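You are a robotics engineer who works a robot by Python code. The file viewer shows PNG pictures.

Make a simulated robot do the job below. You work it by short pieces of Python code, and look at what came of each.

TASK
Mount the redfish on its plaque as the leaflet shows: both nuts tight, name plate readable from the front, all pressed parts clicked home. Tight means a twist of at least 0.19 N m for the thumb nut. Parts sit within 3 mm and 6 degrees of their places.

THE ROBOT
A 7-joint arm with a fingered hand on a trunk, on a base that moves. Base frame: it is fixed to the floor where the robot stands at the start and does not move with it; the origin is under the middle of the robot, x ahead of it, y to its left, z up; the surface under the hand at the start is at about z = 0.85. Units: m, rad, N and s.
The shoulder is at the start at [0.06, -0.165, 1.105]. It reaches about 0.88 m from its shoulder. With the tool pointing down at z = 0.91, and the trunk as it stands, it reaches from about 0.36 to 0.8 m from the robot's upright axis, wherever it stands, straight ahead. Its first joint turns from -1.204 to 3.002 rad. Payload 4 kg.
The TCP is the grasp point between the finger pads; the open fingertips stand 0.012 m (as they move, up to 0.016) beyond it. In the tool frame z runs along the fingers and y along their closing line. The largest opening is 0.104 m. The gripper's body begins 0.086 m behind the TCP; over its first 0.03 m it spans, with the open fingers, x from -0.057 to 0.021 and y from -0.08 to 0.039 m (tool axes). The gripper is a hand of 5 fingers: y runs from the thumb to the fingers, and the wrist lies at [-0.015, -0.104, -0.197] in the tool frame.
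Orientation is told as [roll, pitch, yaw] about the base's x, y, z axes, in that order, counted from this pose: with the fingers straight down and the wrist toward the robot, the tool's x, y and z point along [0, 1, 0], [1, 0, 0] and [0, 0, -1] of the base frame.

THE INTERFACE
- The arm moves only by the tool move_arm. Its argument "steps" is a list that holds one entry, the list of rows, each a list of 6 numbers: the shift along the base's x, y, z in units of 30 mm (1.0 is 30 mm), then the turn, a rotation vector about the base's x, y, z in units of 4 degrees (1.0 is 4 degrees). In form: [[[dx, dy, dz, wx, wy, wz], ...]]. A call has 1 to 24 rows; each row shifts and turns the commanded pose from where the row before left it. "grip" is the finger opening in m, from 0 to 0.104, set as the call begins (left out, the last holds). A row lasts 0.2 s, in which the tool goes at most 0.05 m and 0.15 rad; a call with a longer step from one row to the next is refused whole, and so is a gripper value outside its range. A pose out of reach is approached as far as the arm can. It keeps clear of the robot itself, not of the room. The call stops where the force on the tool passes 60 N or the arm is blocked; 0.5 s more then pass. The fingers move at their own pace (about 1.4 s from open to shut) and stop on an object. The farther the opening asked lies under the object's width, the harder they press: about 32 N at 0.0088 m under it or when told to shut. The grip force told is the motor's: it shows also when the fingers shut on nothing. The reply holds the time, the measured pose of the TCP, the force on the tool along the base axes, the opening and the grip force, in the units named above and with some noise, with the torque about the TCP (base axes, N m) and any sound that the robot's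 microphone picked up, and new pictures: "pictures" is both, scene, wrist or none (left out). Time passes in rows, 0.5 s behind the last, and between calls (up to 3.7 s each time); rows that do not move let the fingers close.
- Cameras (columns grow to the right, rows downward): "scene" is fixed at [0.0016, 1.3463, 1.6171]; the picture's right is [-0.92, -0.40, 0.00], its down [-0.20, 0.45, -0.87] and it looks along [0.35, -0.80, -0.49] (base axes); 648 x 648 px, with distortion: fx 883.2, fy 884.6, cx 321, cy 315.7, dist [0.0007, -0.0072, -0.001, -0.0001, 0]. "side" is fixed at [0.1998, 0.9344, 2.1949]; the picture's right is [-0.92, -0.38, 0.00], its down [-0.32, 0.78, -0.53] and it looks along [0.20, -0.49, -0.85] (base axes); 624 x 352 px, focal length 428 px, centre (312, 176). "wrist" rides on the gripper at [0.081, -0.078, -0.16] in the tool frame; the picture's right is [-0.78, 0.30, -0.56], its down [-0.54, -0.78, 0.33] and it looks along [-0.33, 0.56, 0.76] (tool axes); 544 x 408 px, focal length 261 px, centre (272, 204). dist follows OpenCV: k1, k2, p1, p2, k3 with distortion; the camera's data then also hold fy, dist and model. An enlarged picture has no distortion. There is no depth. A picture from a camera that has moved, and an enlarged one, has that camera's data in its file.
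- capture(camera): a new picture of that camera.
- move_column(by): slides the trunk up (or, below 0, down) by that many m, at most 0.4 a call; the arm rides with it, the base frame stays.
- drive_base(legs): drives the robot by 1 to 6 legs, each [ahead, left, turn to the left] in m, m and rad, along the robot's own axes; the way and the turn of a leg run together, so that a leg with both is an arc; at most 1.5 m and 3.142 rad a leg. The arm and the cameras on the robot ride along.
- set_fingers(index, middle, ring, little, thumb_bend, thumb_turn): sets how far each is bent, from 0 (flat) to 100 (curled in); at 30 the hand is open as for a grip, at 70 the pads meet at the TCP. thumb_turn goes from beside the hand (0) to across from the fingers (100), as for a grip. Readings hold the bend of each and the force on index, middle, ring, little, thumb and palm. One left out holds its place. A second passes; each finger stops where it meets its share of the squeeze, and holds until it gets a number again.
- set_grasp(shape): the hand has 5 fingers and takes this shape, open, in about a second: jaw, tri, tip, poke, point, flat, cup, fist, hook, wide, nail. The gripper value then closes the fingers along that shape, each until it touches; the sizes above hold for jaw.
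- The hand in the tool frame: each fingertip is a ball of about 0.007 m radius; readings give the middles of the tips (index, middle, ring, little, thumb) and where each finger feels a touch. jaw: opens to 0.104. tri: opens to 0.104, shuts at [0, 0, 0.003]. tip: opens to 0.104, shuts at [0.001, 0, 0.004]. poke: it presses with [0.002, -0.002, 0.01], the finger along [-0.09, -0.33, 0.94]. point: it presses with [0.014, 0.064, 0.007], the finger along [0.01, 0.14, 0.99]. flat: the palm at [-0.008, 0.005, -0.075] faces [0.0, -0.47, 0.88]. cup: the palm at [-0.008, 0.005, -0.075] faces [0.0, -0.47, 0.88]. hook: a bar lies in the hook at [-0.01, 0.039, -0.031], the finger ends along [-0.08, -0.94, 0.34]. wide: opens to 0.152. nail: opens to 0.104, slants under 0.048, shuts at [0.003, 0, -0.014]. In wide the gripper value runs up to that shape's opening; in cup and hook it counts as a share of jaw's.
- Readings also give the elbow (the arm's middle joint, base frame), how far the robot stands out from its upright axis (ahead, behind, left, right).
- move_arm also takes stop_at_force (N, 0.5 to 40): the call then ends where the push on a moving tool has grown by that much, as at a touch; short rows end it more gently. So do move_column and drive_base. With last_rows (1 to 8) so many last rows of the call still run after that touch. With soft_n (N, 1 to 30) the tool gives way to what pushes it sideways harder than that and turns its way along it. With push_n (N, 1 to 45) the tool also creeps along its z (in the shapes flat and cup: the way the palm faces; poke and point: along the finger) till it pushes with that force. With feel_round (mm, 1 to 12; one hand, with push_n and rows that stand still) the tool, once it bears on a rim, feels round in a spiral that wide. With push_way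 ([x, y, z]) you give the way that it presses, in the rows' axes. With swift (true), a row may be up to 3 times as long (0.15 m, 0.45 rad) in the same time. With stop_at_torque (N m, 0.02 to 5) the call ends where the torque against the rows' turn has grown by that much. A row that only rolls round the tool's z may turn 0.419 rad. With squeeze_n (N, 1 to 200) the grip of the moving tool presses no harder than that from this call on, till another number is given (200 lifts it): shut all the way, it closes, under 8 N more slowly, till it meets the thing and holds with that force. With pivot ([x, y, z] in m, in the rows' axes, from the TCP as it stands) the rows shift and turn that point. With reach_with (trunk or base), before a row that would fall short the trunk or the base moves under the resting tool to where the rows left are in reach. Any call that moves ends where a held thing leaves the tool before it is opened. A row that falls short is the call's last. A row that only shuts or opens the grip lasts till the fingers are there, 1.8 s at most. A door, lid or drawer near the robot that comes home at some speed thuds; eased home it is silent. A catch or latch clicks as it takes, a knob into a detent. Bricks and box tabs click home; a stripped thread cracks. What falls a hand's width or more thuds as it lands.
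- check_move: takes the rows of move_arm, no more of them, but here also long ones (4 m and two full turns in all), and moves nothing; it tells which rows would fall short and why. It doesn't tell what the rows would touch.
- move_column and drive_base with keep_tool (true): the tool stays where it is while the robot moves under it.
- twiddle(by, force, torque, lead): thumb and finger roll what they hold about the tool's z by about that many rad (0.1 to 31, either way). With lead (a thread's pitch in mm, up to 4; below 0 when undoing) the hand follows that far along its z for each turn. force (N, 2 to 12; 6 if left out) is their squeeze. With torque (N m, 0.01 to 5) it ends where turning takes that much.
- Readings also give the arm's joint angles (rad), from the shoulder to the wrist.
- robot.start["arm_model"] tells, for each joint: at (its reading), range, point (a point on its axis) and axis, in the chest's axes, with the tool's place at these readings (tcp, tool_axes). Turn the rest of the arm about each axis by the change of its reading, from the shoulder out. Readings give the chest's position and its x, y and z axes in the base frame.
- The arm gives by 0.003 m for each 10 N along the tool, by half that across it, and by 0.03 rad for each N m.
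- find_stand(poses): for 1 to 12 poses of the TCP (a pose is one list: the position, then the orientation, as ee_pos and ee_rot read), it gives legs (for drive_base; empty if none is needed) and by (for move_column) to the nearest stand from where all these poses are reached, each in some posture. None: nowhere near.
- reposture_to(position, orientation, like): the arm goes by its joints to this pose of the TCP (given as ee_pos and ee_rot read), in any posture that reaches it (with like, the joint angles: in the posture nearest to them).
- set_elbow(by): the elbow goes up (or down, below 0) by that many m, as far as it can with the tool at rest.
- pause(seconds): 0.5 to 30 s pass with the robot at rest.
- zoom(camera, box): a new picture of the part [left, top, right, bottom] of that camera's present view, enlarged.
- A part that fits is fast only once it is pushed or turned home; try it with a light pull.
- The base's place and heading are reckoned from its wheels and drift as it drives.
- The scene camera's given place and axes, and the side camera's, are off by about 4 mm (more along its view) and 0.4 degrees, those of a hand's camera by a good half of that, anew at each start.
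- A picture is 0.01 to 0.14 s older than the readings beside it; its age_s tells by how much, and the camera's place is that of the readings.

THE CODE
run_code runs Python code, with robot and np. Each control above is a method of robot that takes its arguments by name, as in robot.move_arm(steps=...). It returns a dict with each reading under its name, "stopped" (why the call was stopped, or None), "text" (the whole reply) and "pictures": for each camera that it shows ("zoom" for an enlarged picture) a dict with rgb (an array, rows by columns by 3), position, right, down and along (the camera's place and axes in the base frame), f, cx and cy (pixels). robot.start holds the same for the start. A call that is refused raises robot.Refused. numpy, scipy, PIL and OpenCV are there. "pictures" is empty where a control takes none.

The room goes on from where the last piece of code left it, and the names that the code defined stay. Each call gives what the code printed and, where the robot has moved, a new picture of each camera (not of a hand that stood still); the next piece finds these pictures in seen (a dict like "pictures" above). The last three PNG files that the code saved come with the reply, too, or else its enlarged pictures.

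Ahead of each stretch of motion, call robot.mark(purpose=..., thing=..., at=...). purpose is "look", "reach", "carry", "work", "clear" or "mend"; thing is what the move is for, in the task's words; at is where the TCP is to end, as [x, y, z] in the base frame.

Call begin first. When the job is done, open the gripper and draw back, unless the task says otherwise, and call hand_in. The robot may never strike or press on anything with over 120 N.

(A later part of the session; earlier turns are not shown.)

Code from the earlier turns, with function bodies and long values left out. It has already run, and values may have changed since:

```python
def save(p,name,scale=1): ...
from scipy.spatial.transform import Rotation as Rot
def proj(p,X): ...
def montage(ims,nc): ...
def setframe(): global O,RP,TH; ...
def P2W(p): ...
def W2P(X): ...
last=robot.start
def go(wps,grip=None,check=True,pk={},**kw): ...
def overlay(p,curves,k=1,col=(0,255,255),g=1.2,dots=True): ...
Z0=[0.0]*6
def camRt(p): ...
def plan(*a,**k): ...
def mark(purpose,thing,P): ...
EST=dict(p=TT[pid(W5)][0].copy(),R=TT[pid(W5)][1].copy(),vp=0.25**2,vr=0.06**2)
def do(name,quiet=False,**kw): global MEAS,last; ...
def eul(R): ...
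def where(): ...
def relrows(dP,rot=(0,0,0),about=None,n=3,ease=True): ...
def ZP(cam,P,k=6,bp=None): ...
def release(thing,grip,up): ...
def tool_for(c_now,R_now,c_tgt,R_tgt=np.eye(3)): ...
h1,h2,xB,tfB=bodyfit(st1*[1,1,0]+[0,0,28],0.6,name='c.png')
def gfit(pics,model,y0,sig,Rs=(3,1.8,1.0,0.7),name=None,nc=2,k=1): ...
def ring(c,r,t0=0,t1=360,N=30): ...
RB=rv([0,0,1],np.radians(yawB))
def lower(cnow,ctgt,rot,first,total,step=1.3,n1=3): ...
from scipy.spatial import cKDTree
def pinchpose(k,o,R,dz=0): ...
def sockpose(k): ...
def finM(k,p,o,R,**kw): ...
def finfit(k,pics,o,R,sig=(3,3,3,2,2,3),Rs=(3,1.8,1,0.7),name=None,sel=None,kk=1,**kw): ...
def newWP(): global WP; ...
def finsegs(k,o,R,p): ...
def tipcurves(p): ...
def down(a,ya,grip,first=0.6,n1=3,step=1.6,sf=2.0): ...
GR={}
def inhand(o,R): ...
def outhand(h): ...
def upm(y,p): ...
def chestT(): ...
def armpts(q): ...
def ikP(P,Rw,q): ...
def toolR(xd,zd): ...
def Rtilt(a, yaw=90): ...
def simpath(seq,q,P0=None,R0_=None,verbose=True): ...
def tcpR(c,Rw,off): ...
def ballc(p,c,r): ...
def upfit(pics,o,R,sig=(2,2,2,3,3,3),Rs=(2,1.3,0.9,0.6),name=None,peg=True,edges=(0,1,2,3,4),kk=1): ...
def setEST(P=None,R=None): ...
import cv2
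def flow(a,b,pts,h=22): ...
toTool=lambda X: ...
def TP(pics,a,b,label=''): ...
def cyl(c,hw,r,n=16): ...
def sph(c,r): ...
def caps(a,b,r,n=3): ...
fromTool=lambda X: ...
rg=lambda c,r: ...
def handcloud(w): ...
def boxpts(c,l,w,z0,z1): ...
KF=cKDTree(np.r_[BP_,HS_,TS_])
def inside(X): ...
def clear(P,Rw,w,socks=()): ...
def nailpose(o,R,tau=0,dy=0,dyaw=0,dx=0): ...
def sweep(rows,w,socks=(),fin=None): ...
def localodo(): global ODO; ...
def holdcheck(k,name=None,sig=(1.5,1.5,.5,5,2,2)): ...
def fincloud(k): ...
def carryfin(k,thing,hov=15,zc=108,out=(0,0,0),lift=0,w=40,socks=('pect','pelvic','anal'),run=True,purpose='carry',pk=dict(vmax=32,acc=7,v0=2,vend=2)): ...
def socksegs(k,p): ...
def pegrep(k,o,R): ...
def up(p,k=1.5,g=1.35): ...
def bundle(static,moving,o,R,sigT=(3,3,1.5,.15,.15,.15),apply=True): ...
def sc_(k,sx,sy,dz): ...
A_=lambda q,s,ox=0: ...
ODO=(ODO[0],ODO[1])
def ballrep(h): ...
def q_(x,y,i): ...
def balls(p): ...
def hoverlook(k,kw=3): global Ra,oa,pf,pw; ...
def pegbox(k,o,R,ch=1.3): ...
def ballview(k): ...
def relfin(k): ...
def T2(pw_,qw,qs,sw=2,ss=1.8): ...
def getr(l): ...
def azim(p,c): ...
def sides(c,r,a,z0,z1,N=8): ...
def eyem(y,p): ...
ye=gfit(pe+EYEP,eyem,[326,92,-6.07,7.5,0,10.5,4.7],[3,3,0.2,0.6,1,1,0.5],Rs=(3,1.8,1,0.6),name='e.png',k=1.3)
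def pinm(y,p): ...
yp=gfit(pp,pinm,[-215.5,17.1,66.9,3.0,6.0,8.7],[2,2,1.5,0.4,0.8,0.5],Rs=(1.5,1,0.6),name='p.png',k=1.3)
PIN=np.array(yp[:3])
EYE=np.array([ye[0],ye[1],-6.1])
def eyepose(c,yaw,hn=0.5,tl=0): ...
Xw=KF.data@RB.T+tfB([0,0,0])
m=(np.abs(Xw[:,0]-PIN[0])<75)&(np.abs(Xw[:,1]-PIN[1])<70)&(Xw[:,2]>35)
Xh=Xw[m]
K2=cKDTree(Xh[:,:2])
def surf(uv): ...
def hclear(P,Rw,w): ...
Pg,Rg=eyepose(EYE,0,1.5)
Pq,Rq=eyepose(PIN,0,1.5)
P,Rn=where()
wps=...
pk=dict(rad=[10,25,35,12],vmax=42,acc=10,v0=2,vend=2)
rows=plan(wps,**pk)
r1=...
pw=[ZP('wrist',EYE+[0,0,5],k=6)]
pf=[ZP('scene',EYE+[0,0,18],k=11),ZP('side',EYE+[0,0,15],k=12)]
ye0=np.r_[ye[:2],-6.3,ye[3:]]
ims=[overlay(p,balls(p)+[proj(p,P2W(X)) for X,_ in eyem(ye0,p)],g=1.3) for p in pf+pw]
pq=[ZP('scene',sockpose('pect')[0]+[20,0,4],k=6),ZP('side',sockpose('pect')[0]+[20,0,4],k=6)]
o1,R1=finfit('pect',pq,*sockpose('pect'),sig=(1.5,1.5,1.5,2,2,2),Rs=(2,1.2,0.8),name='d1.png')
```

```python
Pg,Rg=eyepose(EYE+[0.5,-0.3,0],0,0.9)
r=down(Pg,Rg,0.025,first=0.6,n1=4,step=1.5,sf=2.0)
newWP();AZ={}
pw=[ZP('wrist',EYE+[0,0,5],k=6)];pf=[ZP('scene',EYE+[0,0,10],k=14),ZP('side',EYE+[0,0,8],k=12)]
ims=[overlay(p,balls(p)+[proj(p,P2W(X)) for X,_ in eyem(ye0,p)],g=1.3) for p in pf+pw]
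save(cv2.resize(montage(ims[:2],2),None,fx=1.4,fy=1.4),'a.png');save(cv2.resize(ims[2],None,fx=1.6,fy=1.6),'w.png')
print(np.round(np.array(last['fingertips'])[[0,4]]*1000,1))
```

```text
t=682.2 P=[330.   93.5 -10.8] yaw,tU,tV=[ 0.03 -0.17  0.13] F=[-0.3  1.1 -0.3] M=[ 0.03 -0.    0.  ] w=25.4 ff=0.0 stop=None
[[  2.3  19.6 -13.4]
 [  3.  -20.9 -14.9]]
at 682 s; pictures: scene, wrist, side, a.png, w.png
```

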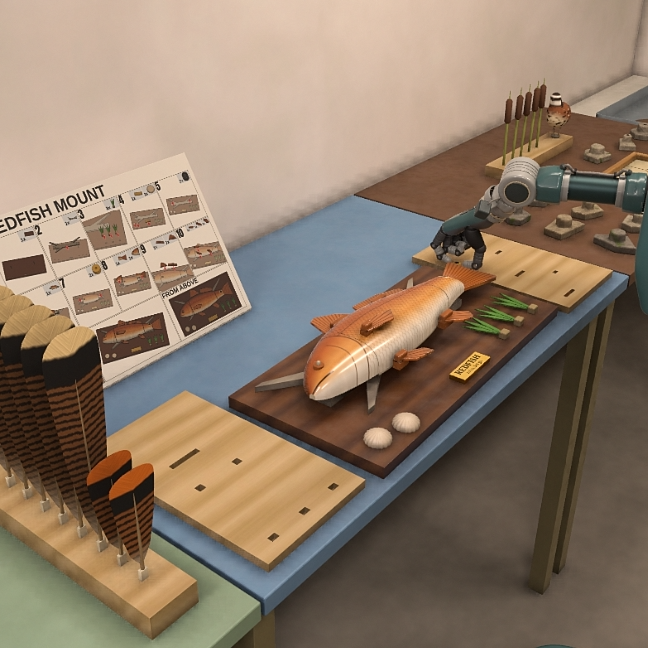

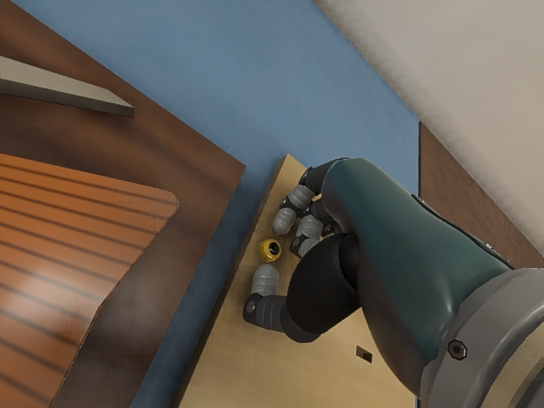

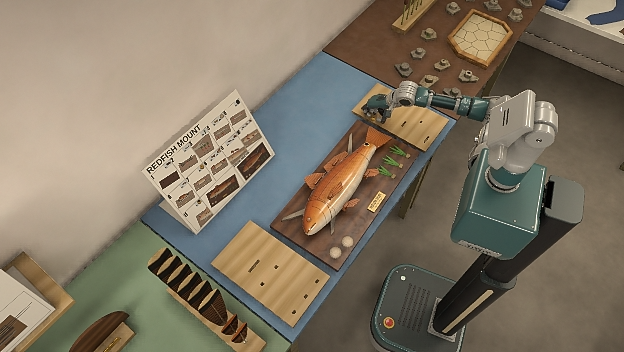

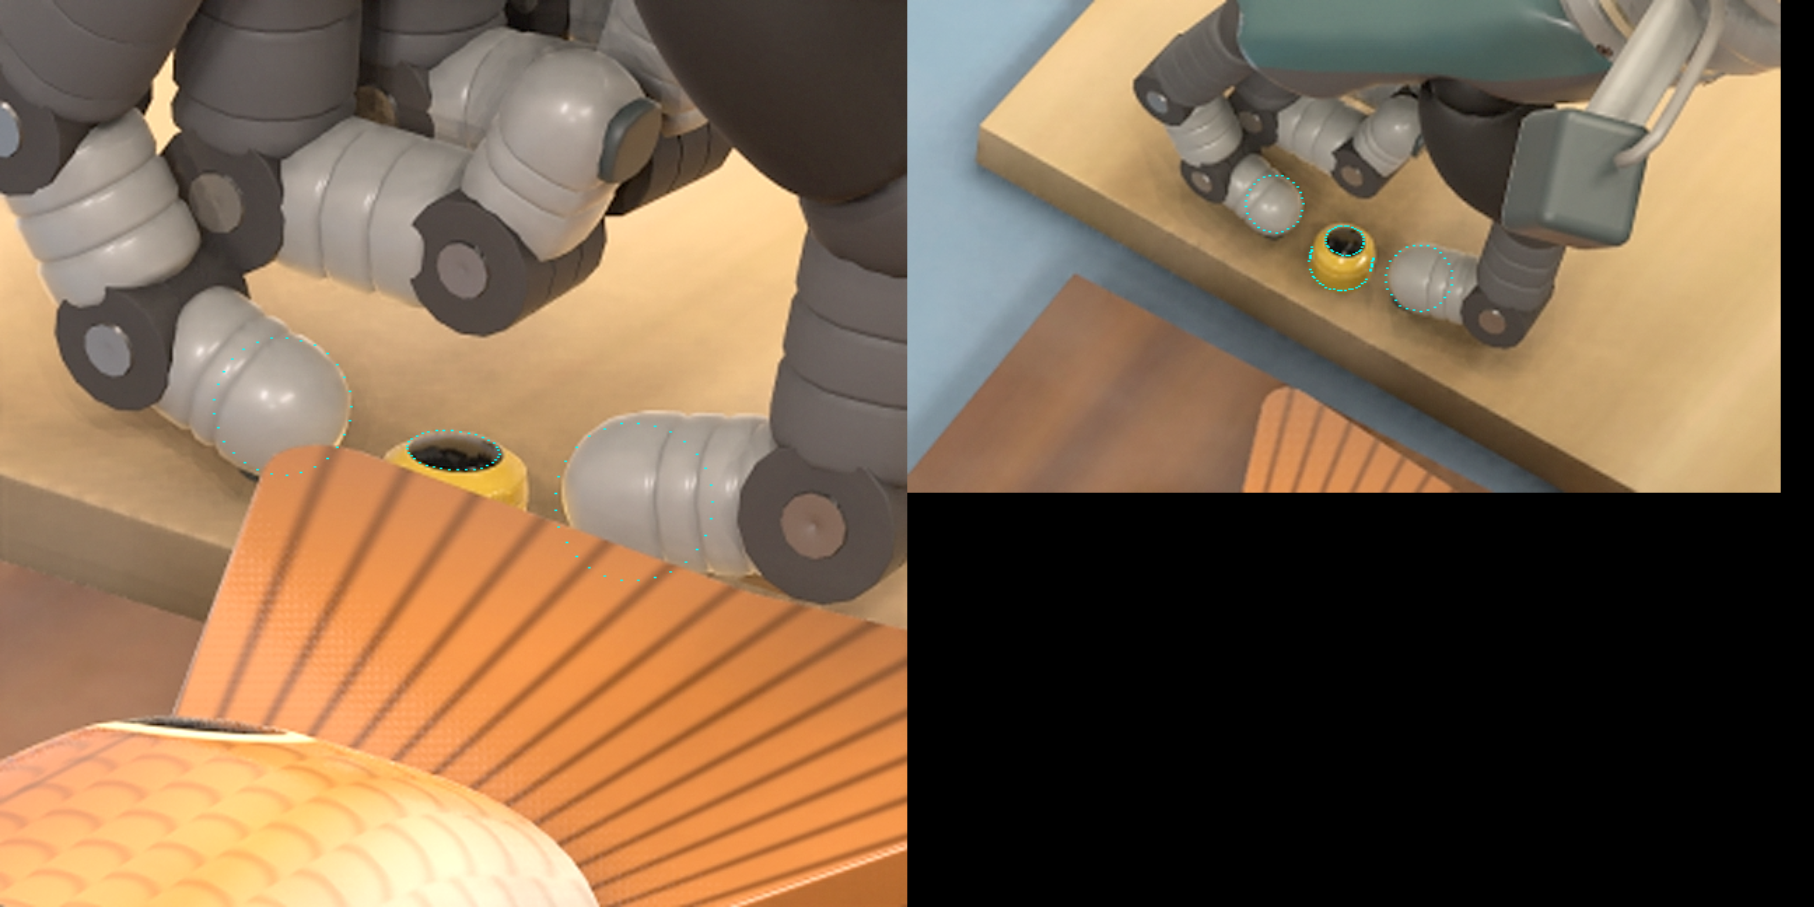

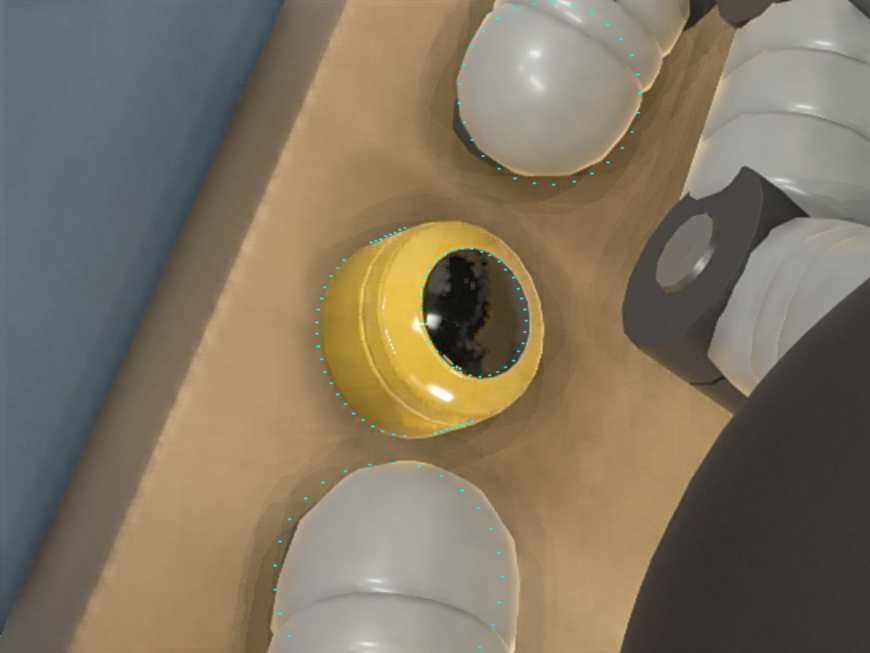

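```python
r=do('move_arm',steps=[[Z0,Z0,Z0]],grip=0.0,squeeze_n=6.5)
print(np.round(np.array(last['fingertips'])[[0,4]]*1000,1),last['finger forces'])
def eyecur(p,c,R,sel):
    d=(W2P(camRt(p)[1])-c)@R;a=np.degrees(np.arctan2(d[1],d[0]));z=np.zeros(3)
    cs={'pupil':ring([0,0,10.2],4.59,0,360,36),'bot':ring([0,0,0.4],7.25,a-60,a+60,20),'seam':ring([0,0,6.0],7.4,a-45,a+45,14)}
    s=sides(z,7.4,a,1.2,6.0);cs['l'],cs['r']=s
    return [cs[k] for k in sel]
def eyefit(pics,c,R,sel,sig=(2,2,1.5,5,5),Rs=(2,1.2,0.7),name=None,kk=1.3):
    CV={id(p):eyecur(p,c,R,sel[p['cam']]) for p in pics};m0=np.array([0,0,6.])
    def pose(y):
        R2=Rot.from_rotvec(np.radians([y[3],y[4],0])).as_matrix()@R;return c+R@m0+y[:3]-R2@m0,R2
    def m(y,p):
        c2,R2=pose(y);return [(c2+X@R2.T,0) for X in CV[id(p)]]
    y=gfit(pics,m,np.zeros(5),sig,Rs=Rs,name=name,k=kk);c2,R2=pose(y);print(' eye bottom',c2.round(2),'tilt',np.degrees(Rot.from_matrix(R2).as_rotvec()).round(1));return c2,R2
newWP();pw=[ZP('wrist',EYE+[0,0,5],k=6)];pf=[ZP('scene',EYE+[0,0,10],k=14),ZP('side',EYE+[0,0,8],k=14)]
ce,Re=eyefit(pw+pf,np.array([326.8,93.1,-6.3]),np.eye(3),{'wrist':['pupil','bot'],'scene':['pupil'],'side':['pupil','bot']},name='a.png')
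GR['eye']=inhand(ce,Re);ballrep(GR['eye'])
```

```text
t=684.1 P=[330.1  93.4 -10.6] yaw,tU,tV=[ 0.03 -0.23  0.17] F=[ 0.6 -0.6  1.4] M=[0.01 0.02 0.04] w=9.0 ff=6.4 stop=None
   > mean force: [0.12, 0.09, 0.67]
   > touch: [[0.0041, 0.0059, -0.0096], -, -, -, [0.0021, -0.0075, -0.0086]]
[[  3.6  10.6 -13.4]
 [  3.7 -13.4 -15. ]] [6.8, 0.1, 0.0, 0.0, 7.1, 0.0]
[-0.06 -1.33 -0.51 -0.41  0.91] ['wrist 44/44 med 0.12', 'scene 25/32 med 0.12', 'side 54/56 med 0.09']
 eye bottom [326.64  91.73  -6.81] tilt [-0.4  0.9  0. ]
   index ball in fin frame [-0.2 12.3  9.7]
   thumb ball in fin frame [ -0.4 -11.7  11.2]
at 684 s; pictures: scene, wrist, side, a.png
```

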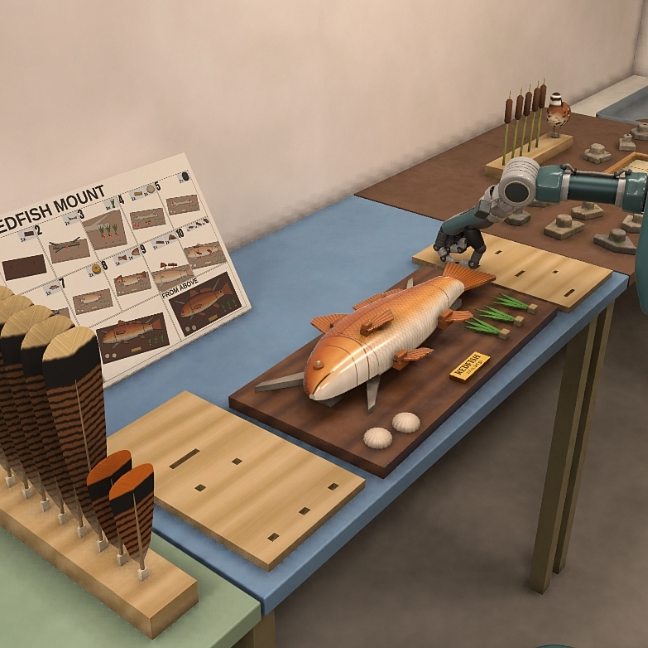

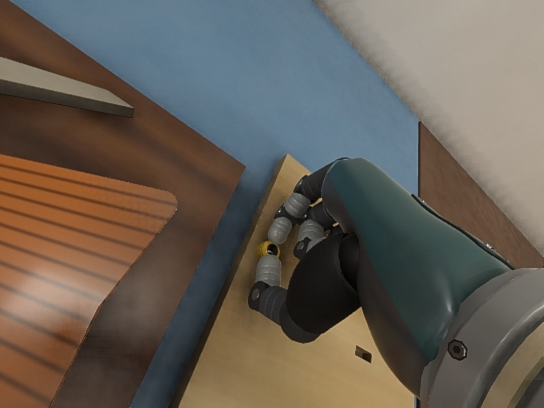

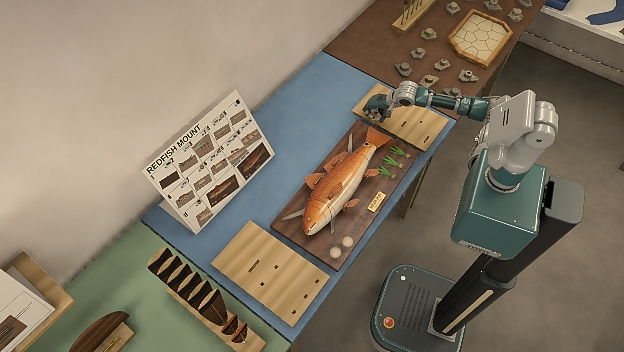

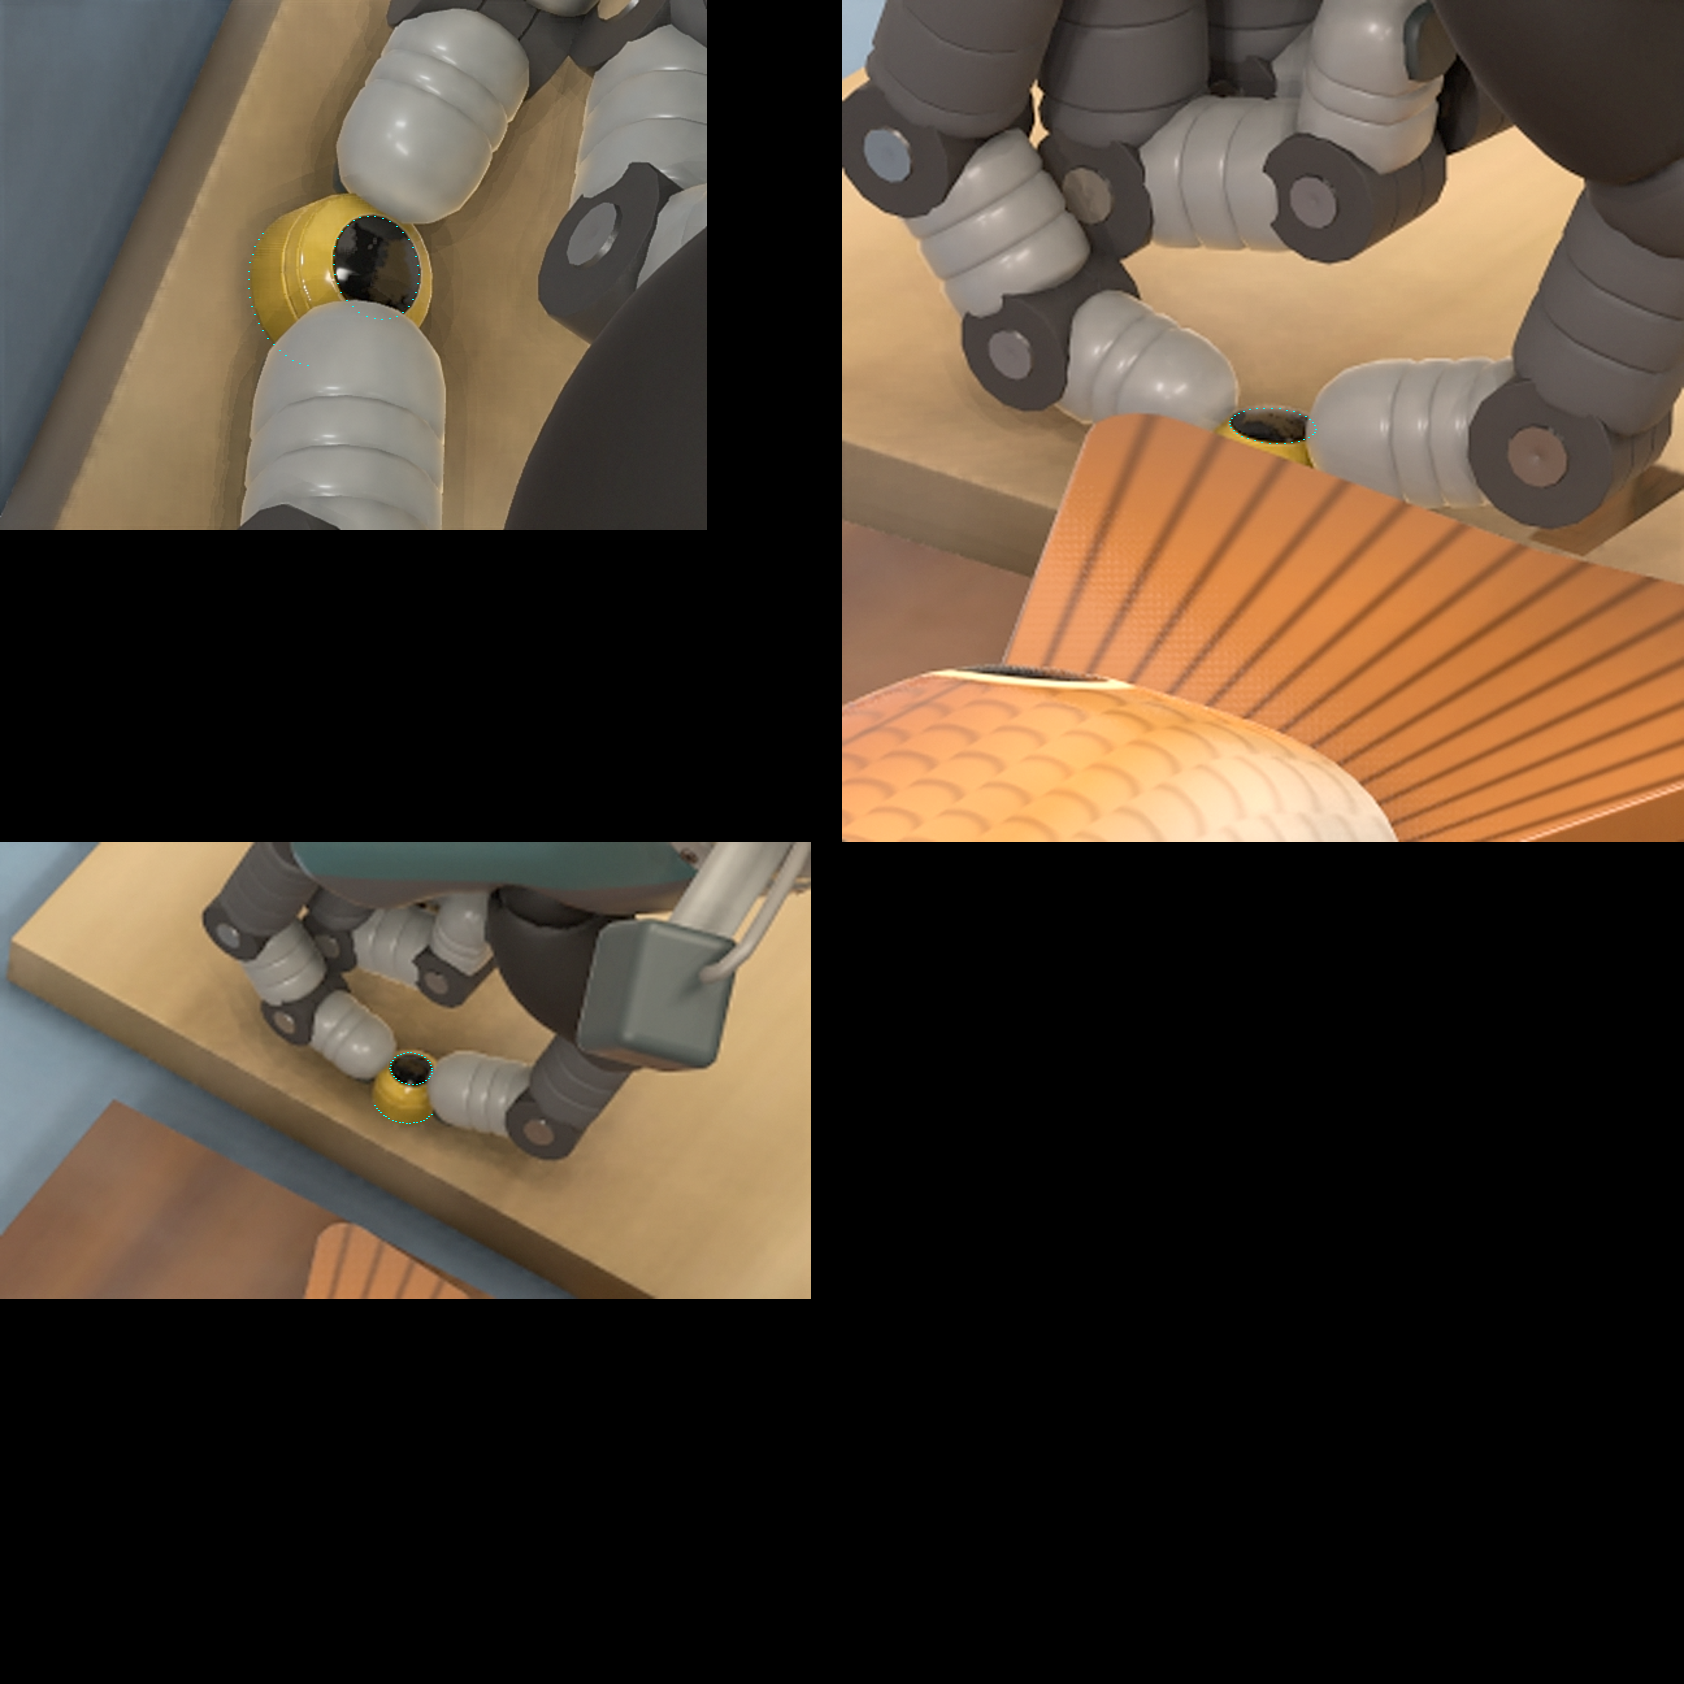

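```python
Pq,Rq=tool_for(ce,Re,PIN,np.eye(3));print(Pq,eul(Rq))
mark('carry','eye',Pq)
r=do('move_arm',steps=[relrows([0,0,4],n=1)+relrows([0,0,8],n=1)+relrows([0,0,8],n=1)+relrows([0,0,8],n=1)])
newWP();c_,R_=outhand(GR['eye']);pw=[ZP('wrist',c_+[0,0,5],k=6)];pf=[ZP('scene',c_+[0,0,6],k=14),ZP('side',c_+[0,0,6],k=14)]
ce,Re=eyefit(pw+pf,c_,R_,{'wrist':['pupil','bot'],'scene':['pupil','bot'],'side':['pupil','bot']})
h=inhand(ce,Re);ballrep(h);print(h[0],GR['eye'][0])
ims=[overlay(p,[proj(p,P2W(ce+X@Re.T)) for X in eyecur(p,ce,Re,['pupil','bot'])],g=1.3) for p in [pf[0]]+pw]
save(cv2.resize(montage(ims,2),None,fx=1.4,fy=1.4),'a.png')
```

```text
[-211.8032   18.8706   63.3105] [ 0.0318  0.1864 -0.74  ]
t=685.4 P=[330.2  93.9  17.6] yaw,tU,tV=[ 0.05 -0.31  0.2 ] F=[ 0.5 -0.5 -0.4] M=[ 0.   -0.06 -0.01] w=8.9 ff=6.7 stop=None
   > touch: [[0.0035, 0.0053, -0.0091], -, -, -, [0.0014, -0.0093, -0.0093]]
[ 0.09  0.09 -0.22  0.57 -0.87] ['wrist 44/44 med 0.07', 'scene 44/51 med 0.07', 'side 51/56 med 0.05']
 eye bottom [326.92  92.36  21.12] tilt [0.1 0.1 0. ]
   index ball in fin frame [-0.3 12.2  9.8]
   thumb ball in fin frame [ -0.4 -11.7  11.5]
[ 3.3075 -1.5815 -3.5491] [ 3.488  -1.733  -3.7728]
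at 685 s; pictures: scene, wrist, side, a.png
```

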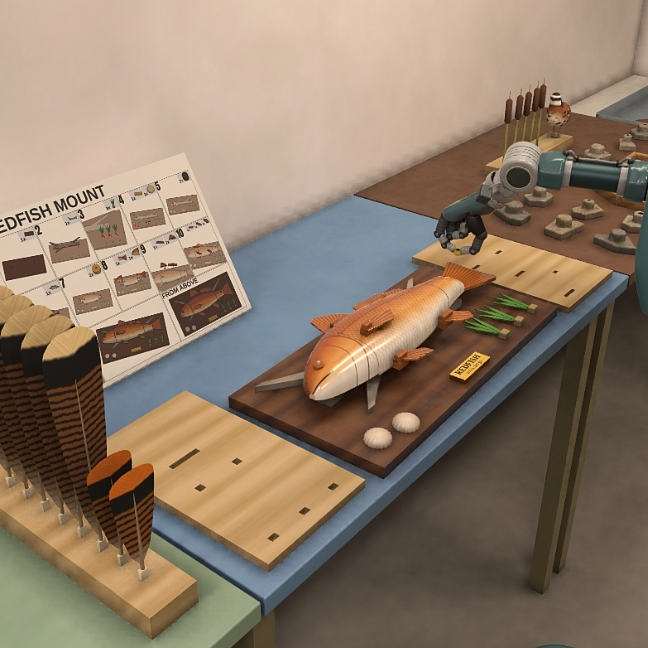

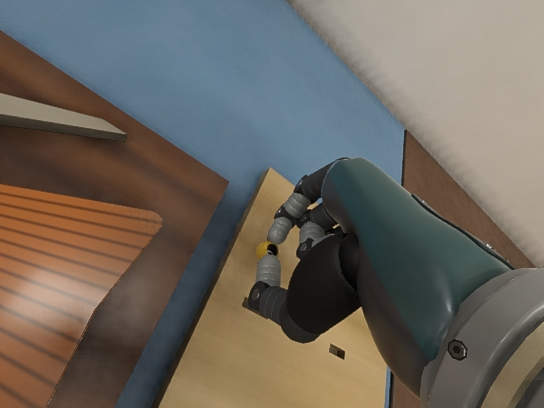

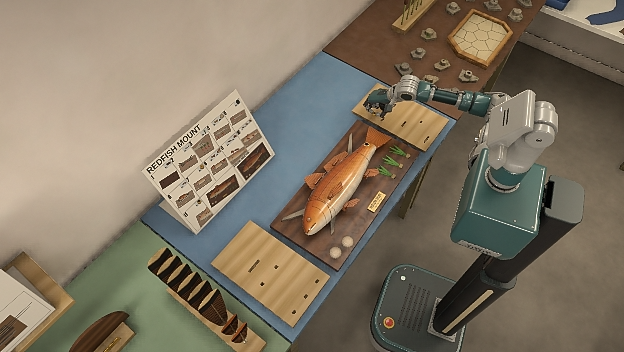

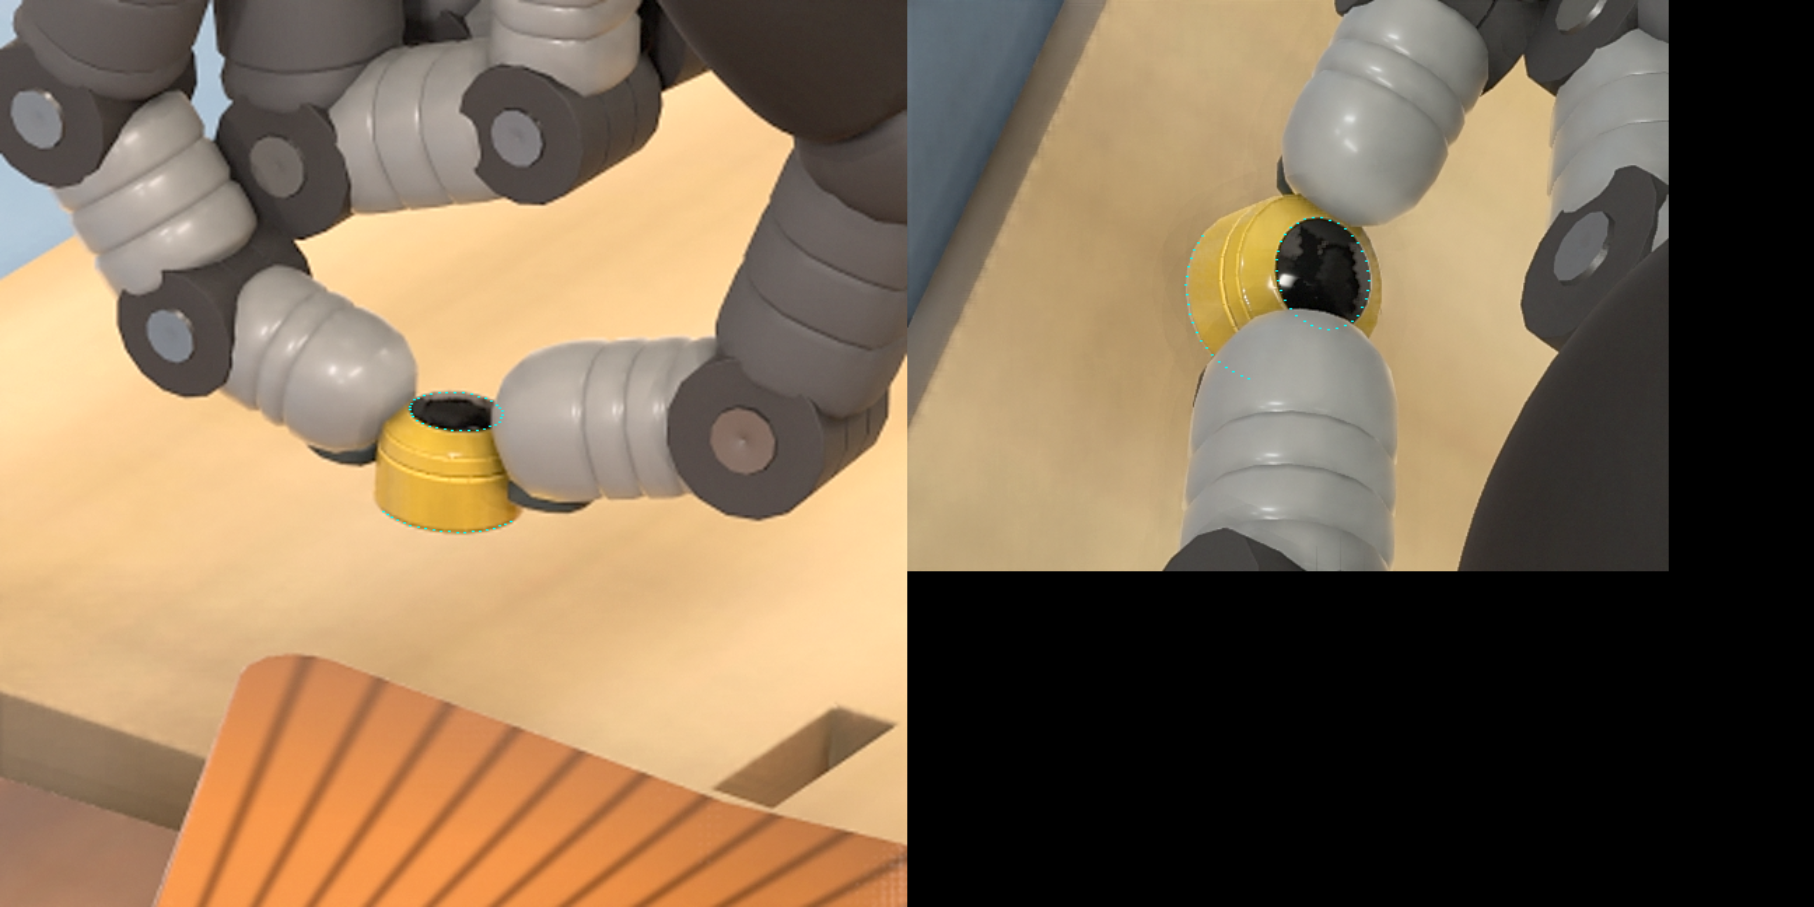

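```python
GR['eye']=h;c_,R_=outhand(h);Ph,Rh=tool_for(c_,R_,PIN+[0,0,13],np.eye(3));P,Rn=where();print(Ph,eul(Rh))
wps=[(P[0]-20,P[1]-3,105,Rn),(Ph[0]+25,Ph[1]+6,132,Rh),(Ph[0],Ph[1],Ph[2]+16,Rh),(Ph[0],Ph[1],Ph[2],Rh)]
pk=dict(rad=[45,25,8],vmax=40,acc=8,v0=2,vend=2);rows=plan(wps,**pk);sweep(rows,10,('pect',))
p_=EST['p'].copy();print([tuple(np.round(W2P(p_:=p_+ODO[0]@np.array(w_[:3])*0.03)).astype(int).tolist()) for w_ in rows])
r=go(wps,pk=pk)
newWP();c_,R_=outhand(GR['eye']);print('reckoned',c_-PIN)
pw=[ZP('wrist',c_+[0,0,-2],k=6)];pf=[ZP('scene',c_+[0,0,-2],k=14),ZP('side',c_+[0,0,-2],k=14)]
ce,Re=eyefit(pf,c_,R_,{'scene':['pupil','bot'],'side':['pupil','bot']},sig=(3,3,2,1.5,1.5),Rs=(3,2,1.2,0.7));print('fixed cams',ce-PIN)
AZ={}
ims=[overlay(p,[proj(p,P2W(ce+X@Re.T)) for X in eyecur(p,ce,Re,['pupil','bot'])]+[proj(p,P2W(X)) for X,_ in pinm(yp,p)],g=1.3) for p in pf+pw]
save(cv2.resize(montage(ims[:2],2),None,fx=1.4,fy=1.4),'a.png');save(cv2.resize(ims[2],None,fx=1.8,fy=1.8),'w.png')
```

```text
[-212.0402   18.6828   76.4651] [ 0.033  -0.3864  0.1317]
clearance 144 142 139 136 120 93 73 63 60 59 57 55 55 56 52 56 61 54 40 27 17 13
[(329, 94, 23), (326, 93, 36), (321, 93, 57), (311, 91, 83), (283, 87, 104), (245, 82, 109), (207, 77, 111), (168, 72, 113), (129, 67, 115), (91, 62, 117), (52, 57, 119), (14, 51, 121), (-25, 46, 123), (-64, 41, 125), (-102, 36, 127), (-138, 31, 129), (-169, 27, 131), (-192, 23, 121), (-204, 20, 104), (-211, 19, 91), (-212, 19, 81), (-212, 19, 76)]
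22 rows
t=690.1 P=[-211.5   18.9   77.2] yaw,tU,tV=[ 0.02 -0.19  0.31] F=[-0.6  0.7  0.3] M=[ 0.   -0.05 -0.02] w=8.6 ff=5.8 stop=None
   > touch: [[0.004, 0.0059, -0.0097], -, -, -, [0.0017, -0.0078, -0.01]]
reckoned [ 0.5716  0.2515 13.777 ]
[-1.12  0.48 -0.83 -0.84  1.3 ] ['scene 38/40 med 0.05', 'side 49/52 med 0.05']
 eye bottom [-216.02   17.77   79.98] tilt [-0.6  1.5 -0. ]
fixed cams [-0.6848  0.6444 12.9481]
at 690 s; pictures: scene, wrist, side, a.png, w.png
```

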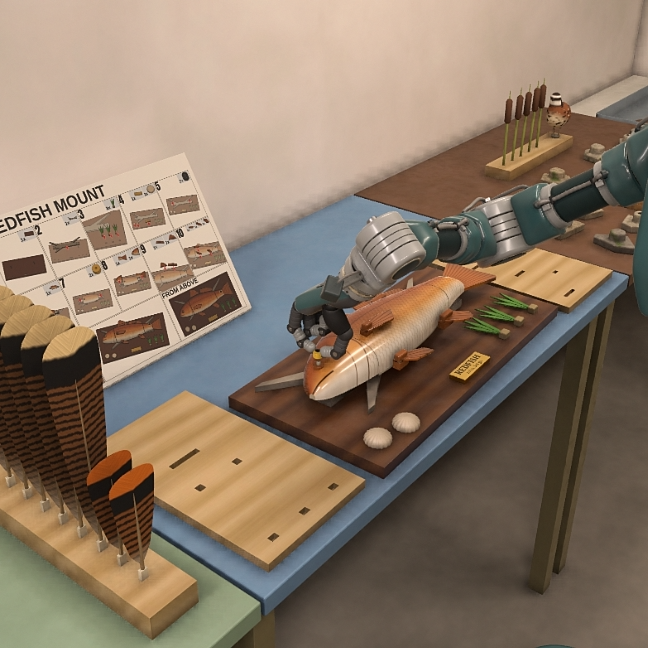

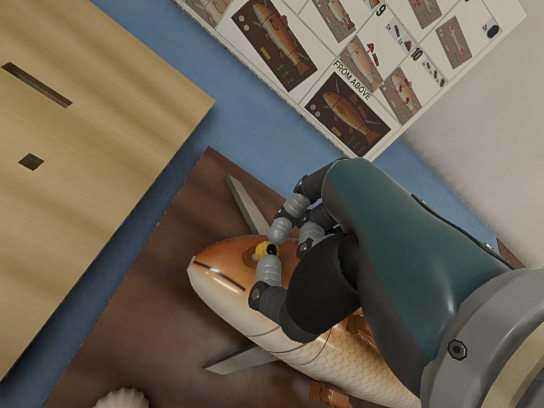

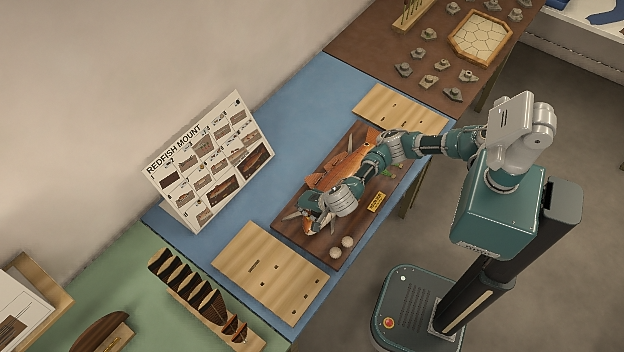

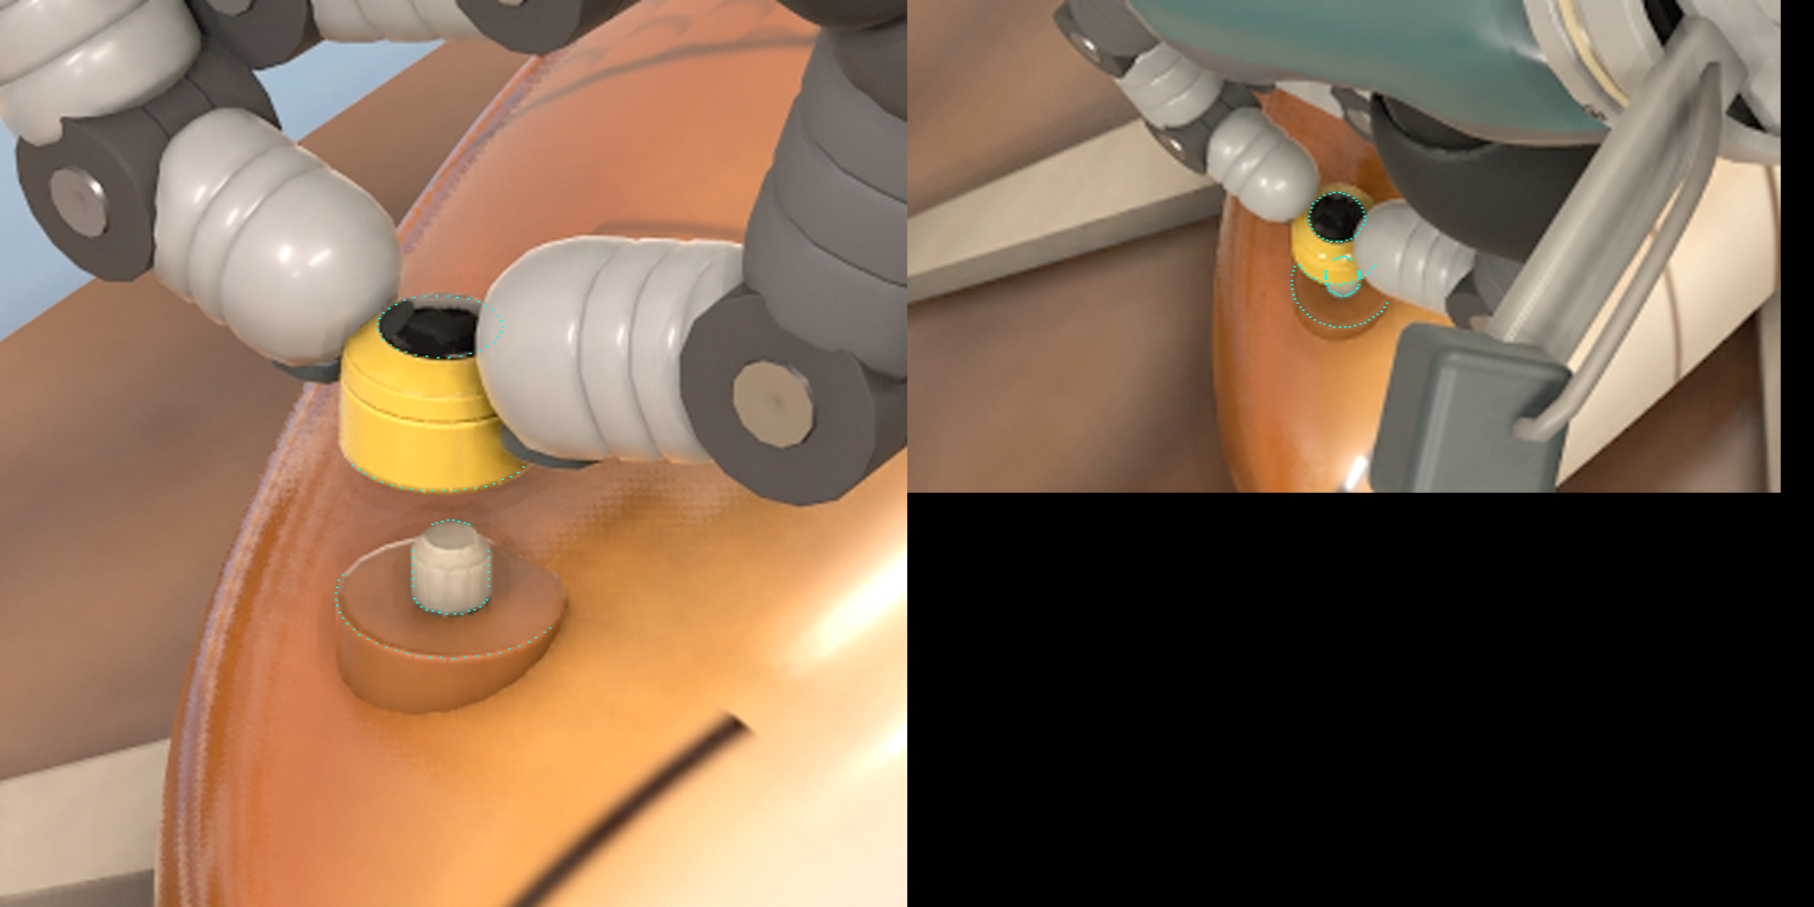

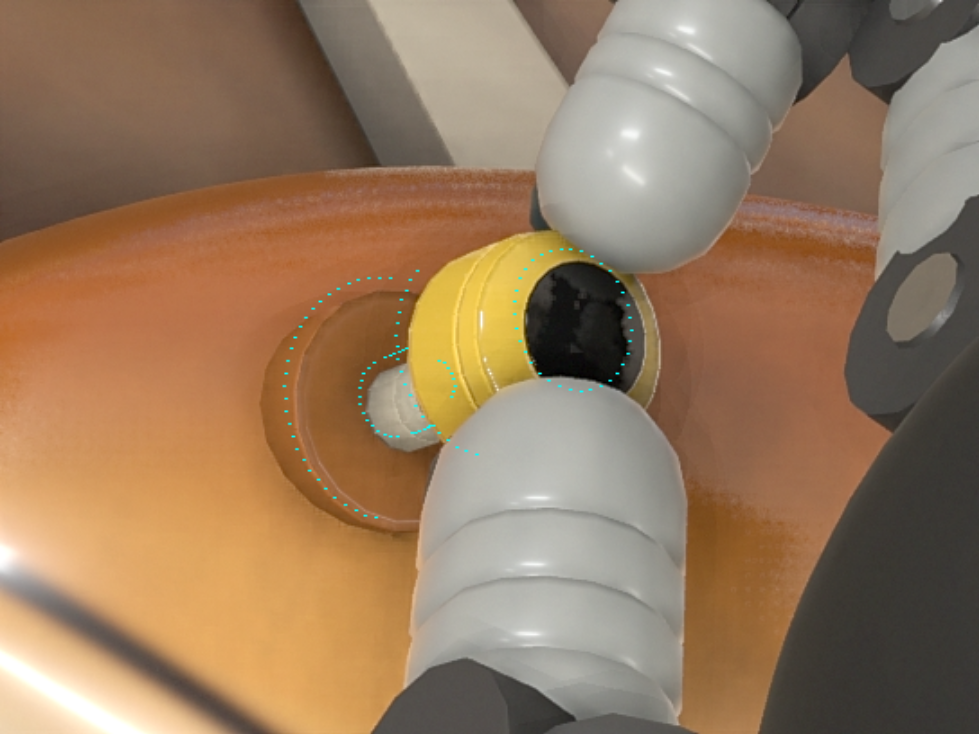

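```python
setEST(where()[0]+(ce-c_),EST['R']);localodo()
GR['eye']=inhand(ce,Re)
mark('work','eye',where()[0]+(PIN-ce))
rows=lower(ce,PIN,np.array([0.3,-0.7,0]),4.8,17.5,step=1.2,n1=3)
r=do('move_arm',steps=[rows],stop_at_force=9)
print(outhand(GR['eye'])[0]-PIN)
pf=[ZP('scene',PIN+[0,0,6],k=14),ZP('side',PIN+[0,0,6],k=14)]
ce,Re=eyefit(pf,PIN,np.eye(3),{'scene':['pupil','bot'],'side':['pupil','bot']},sig=(1,1,2,3,3),Rs=(2,1.2,0.7),name='a.png');print(ce-PIN)
```

```text
local bias [-0.1  1.6 -2.8]
t=693.7 P=[-212.7   19.    61.5] yaw,tU,tV=[-0.05  0.21 -0.49] F=[3.9 0.3 3.3] M=[-0.01  0.03 -0.03] w=9.2 ff=6.8 stop=stopped in row 14: the force on the tool changed by as much as was asked; the commanded pose now lies on the row's line, as far along as the tool got
   > touch: [[0.0036, 0.0064, -0.0088], -, -, -, [0.0034, -0.0082, -0.0089]]
   > heard: snap
   > stopped in row 14: the force on the tool changed by as much as was asked; the commanded pose now lies on the row's line, as far along as the tool got
[-0.7254  0.2559 -2.0672]
[ 0.17  0.39 -1.67 -1.04  2.97] ['scene 30/46 med 0.14', 'side 47/51 med 0.04']
 eye bottom [-215.48   17.4    65.37] tilt [-1.  3.  0.]
[-0.1382  0.279  -1.6648]
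at 694 s; pictures: scene, wrist, side, a.png
```

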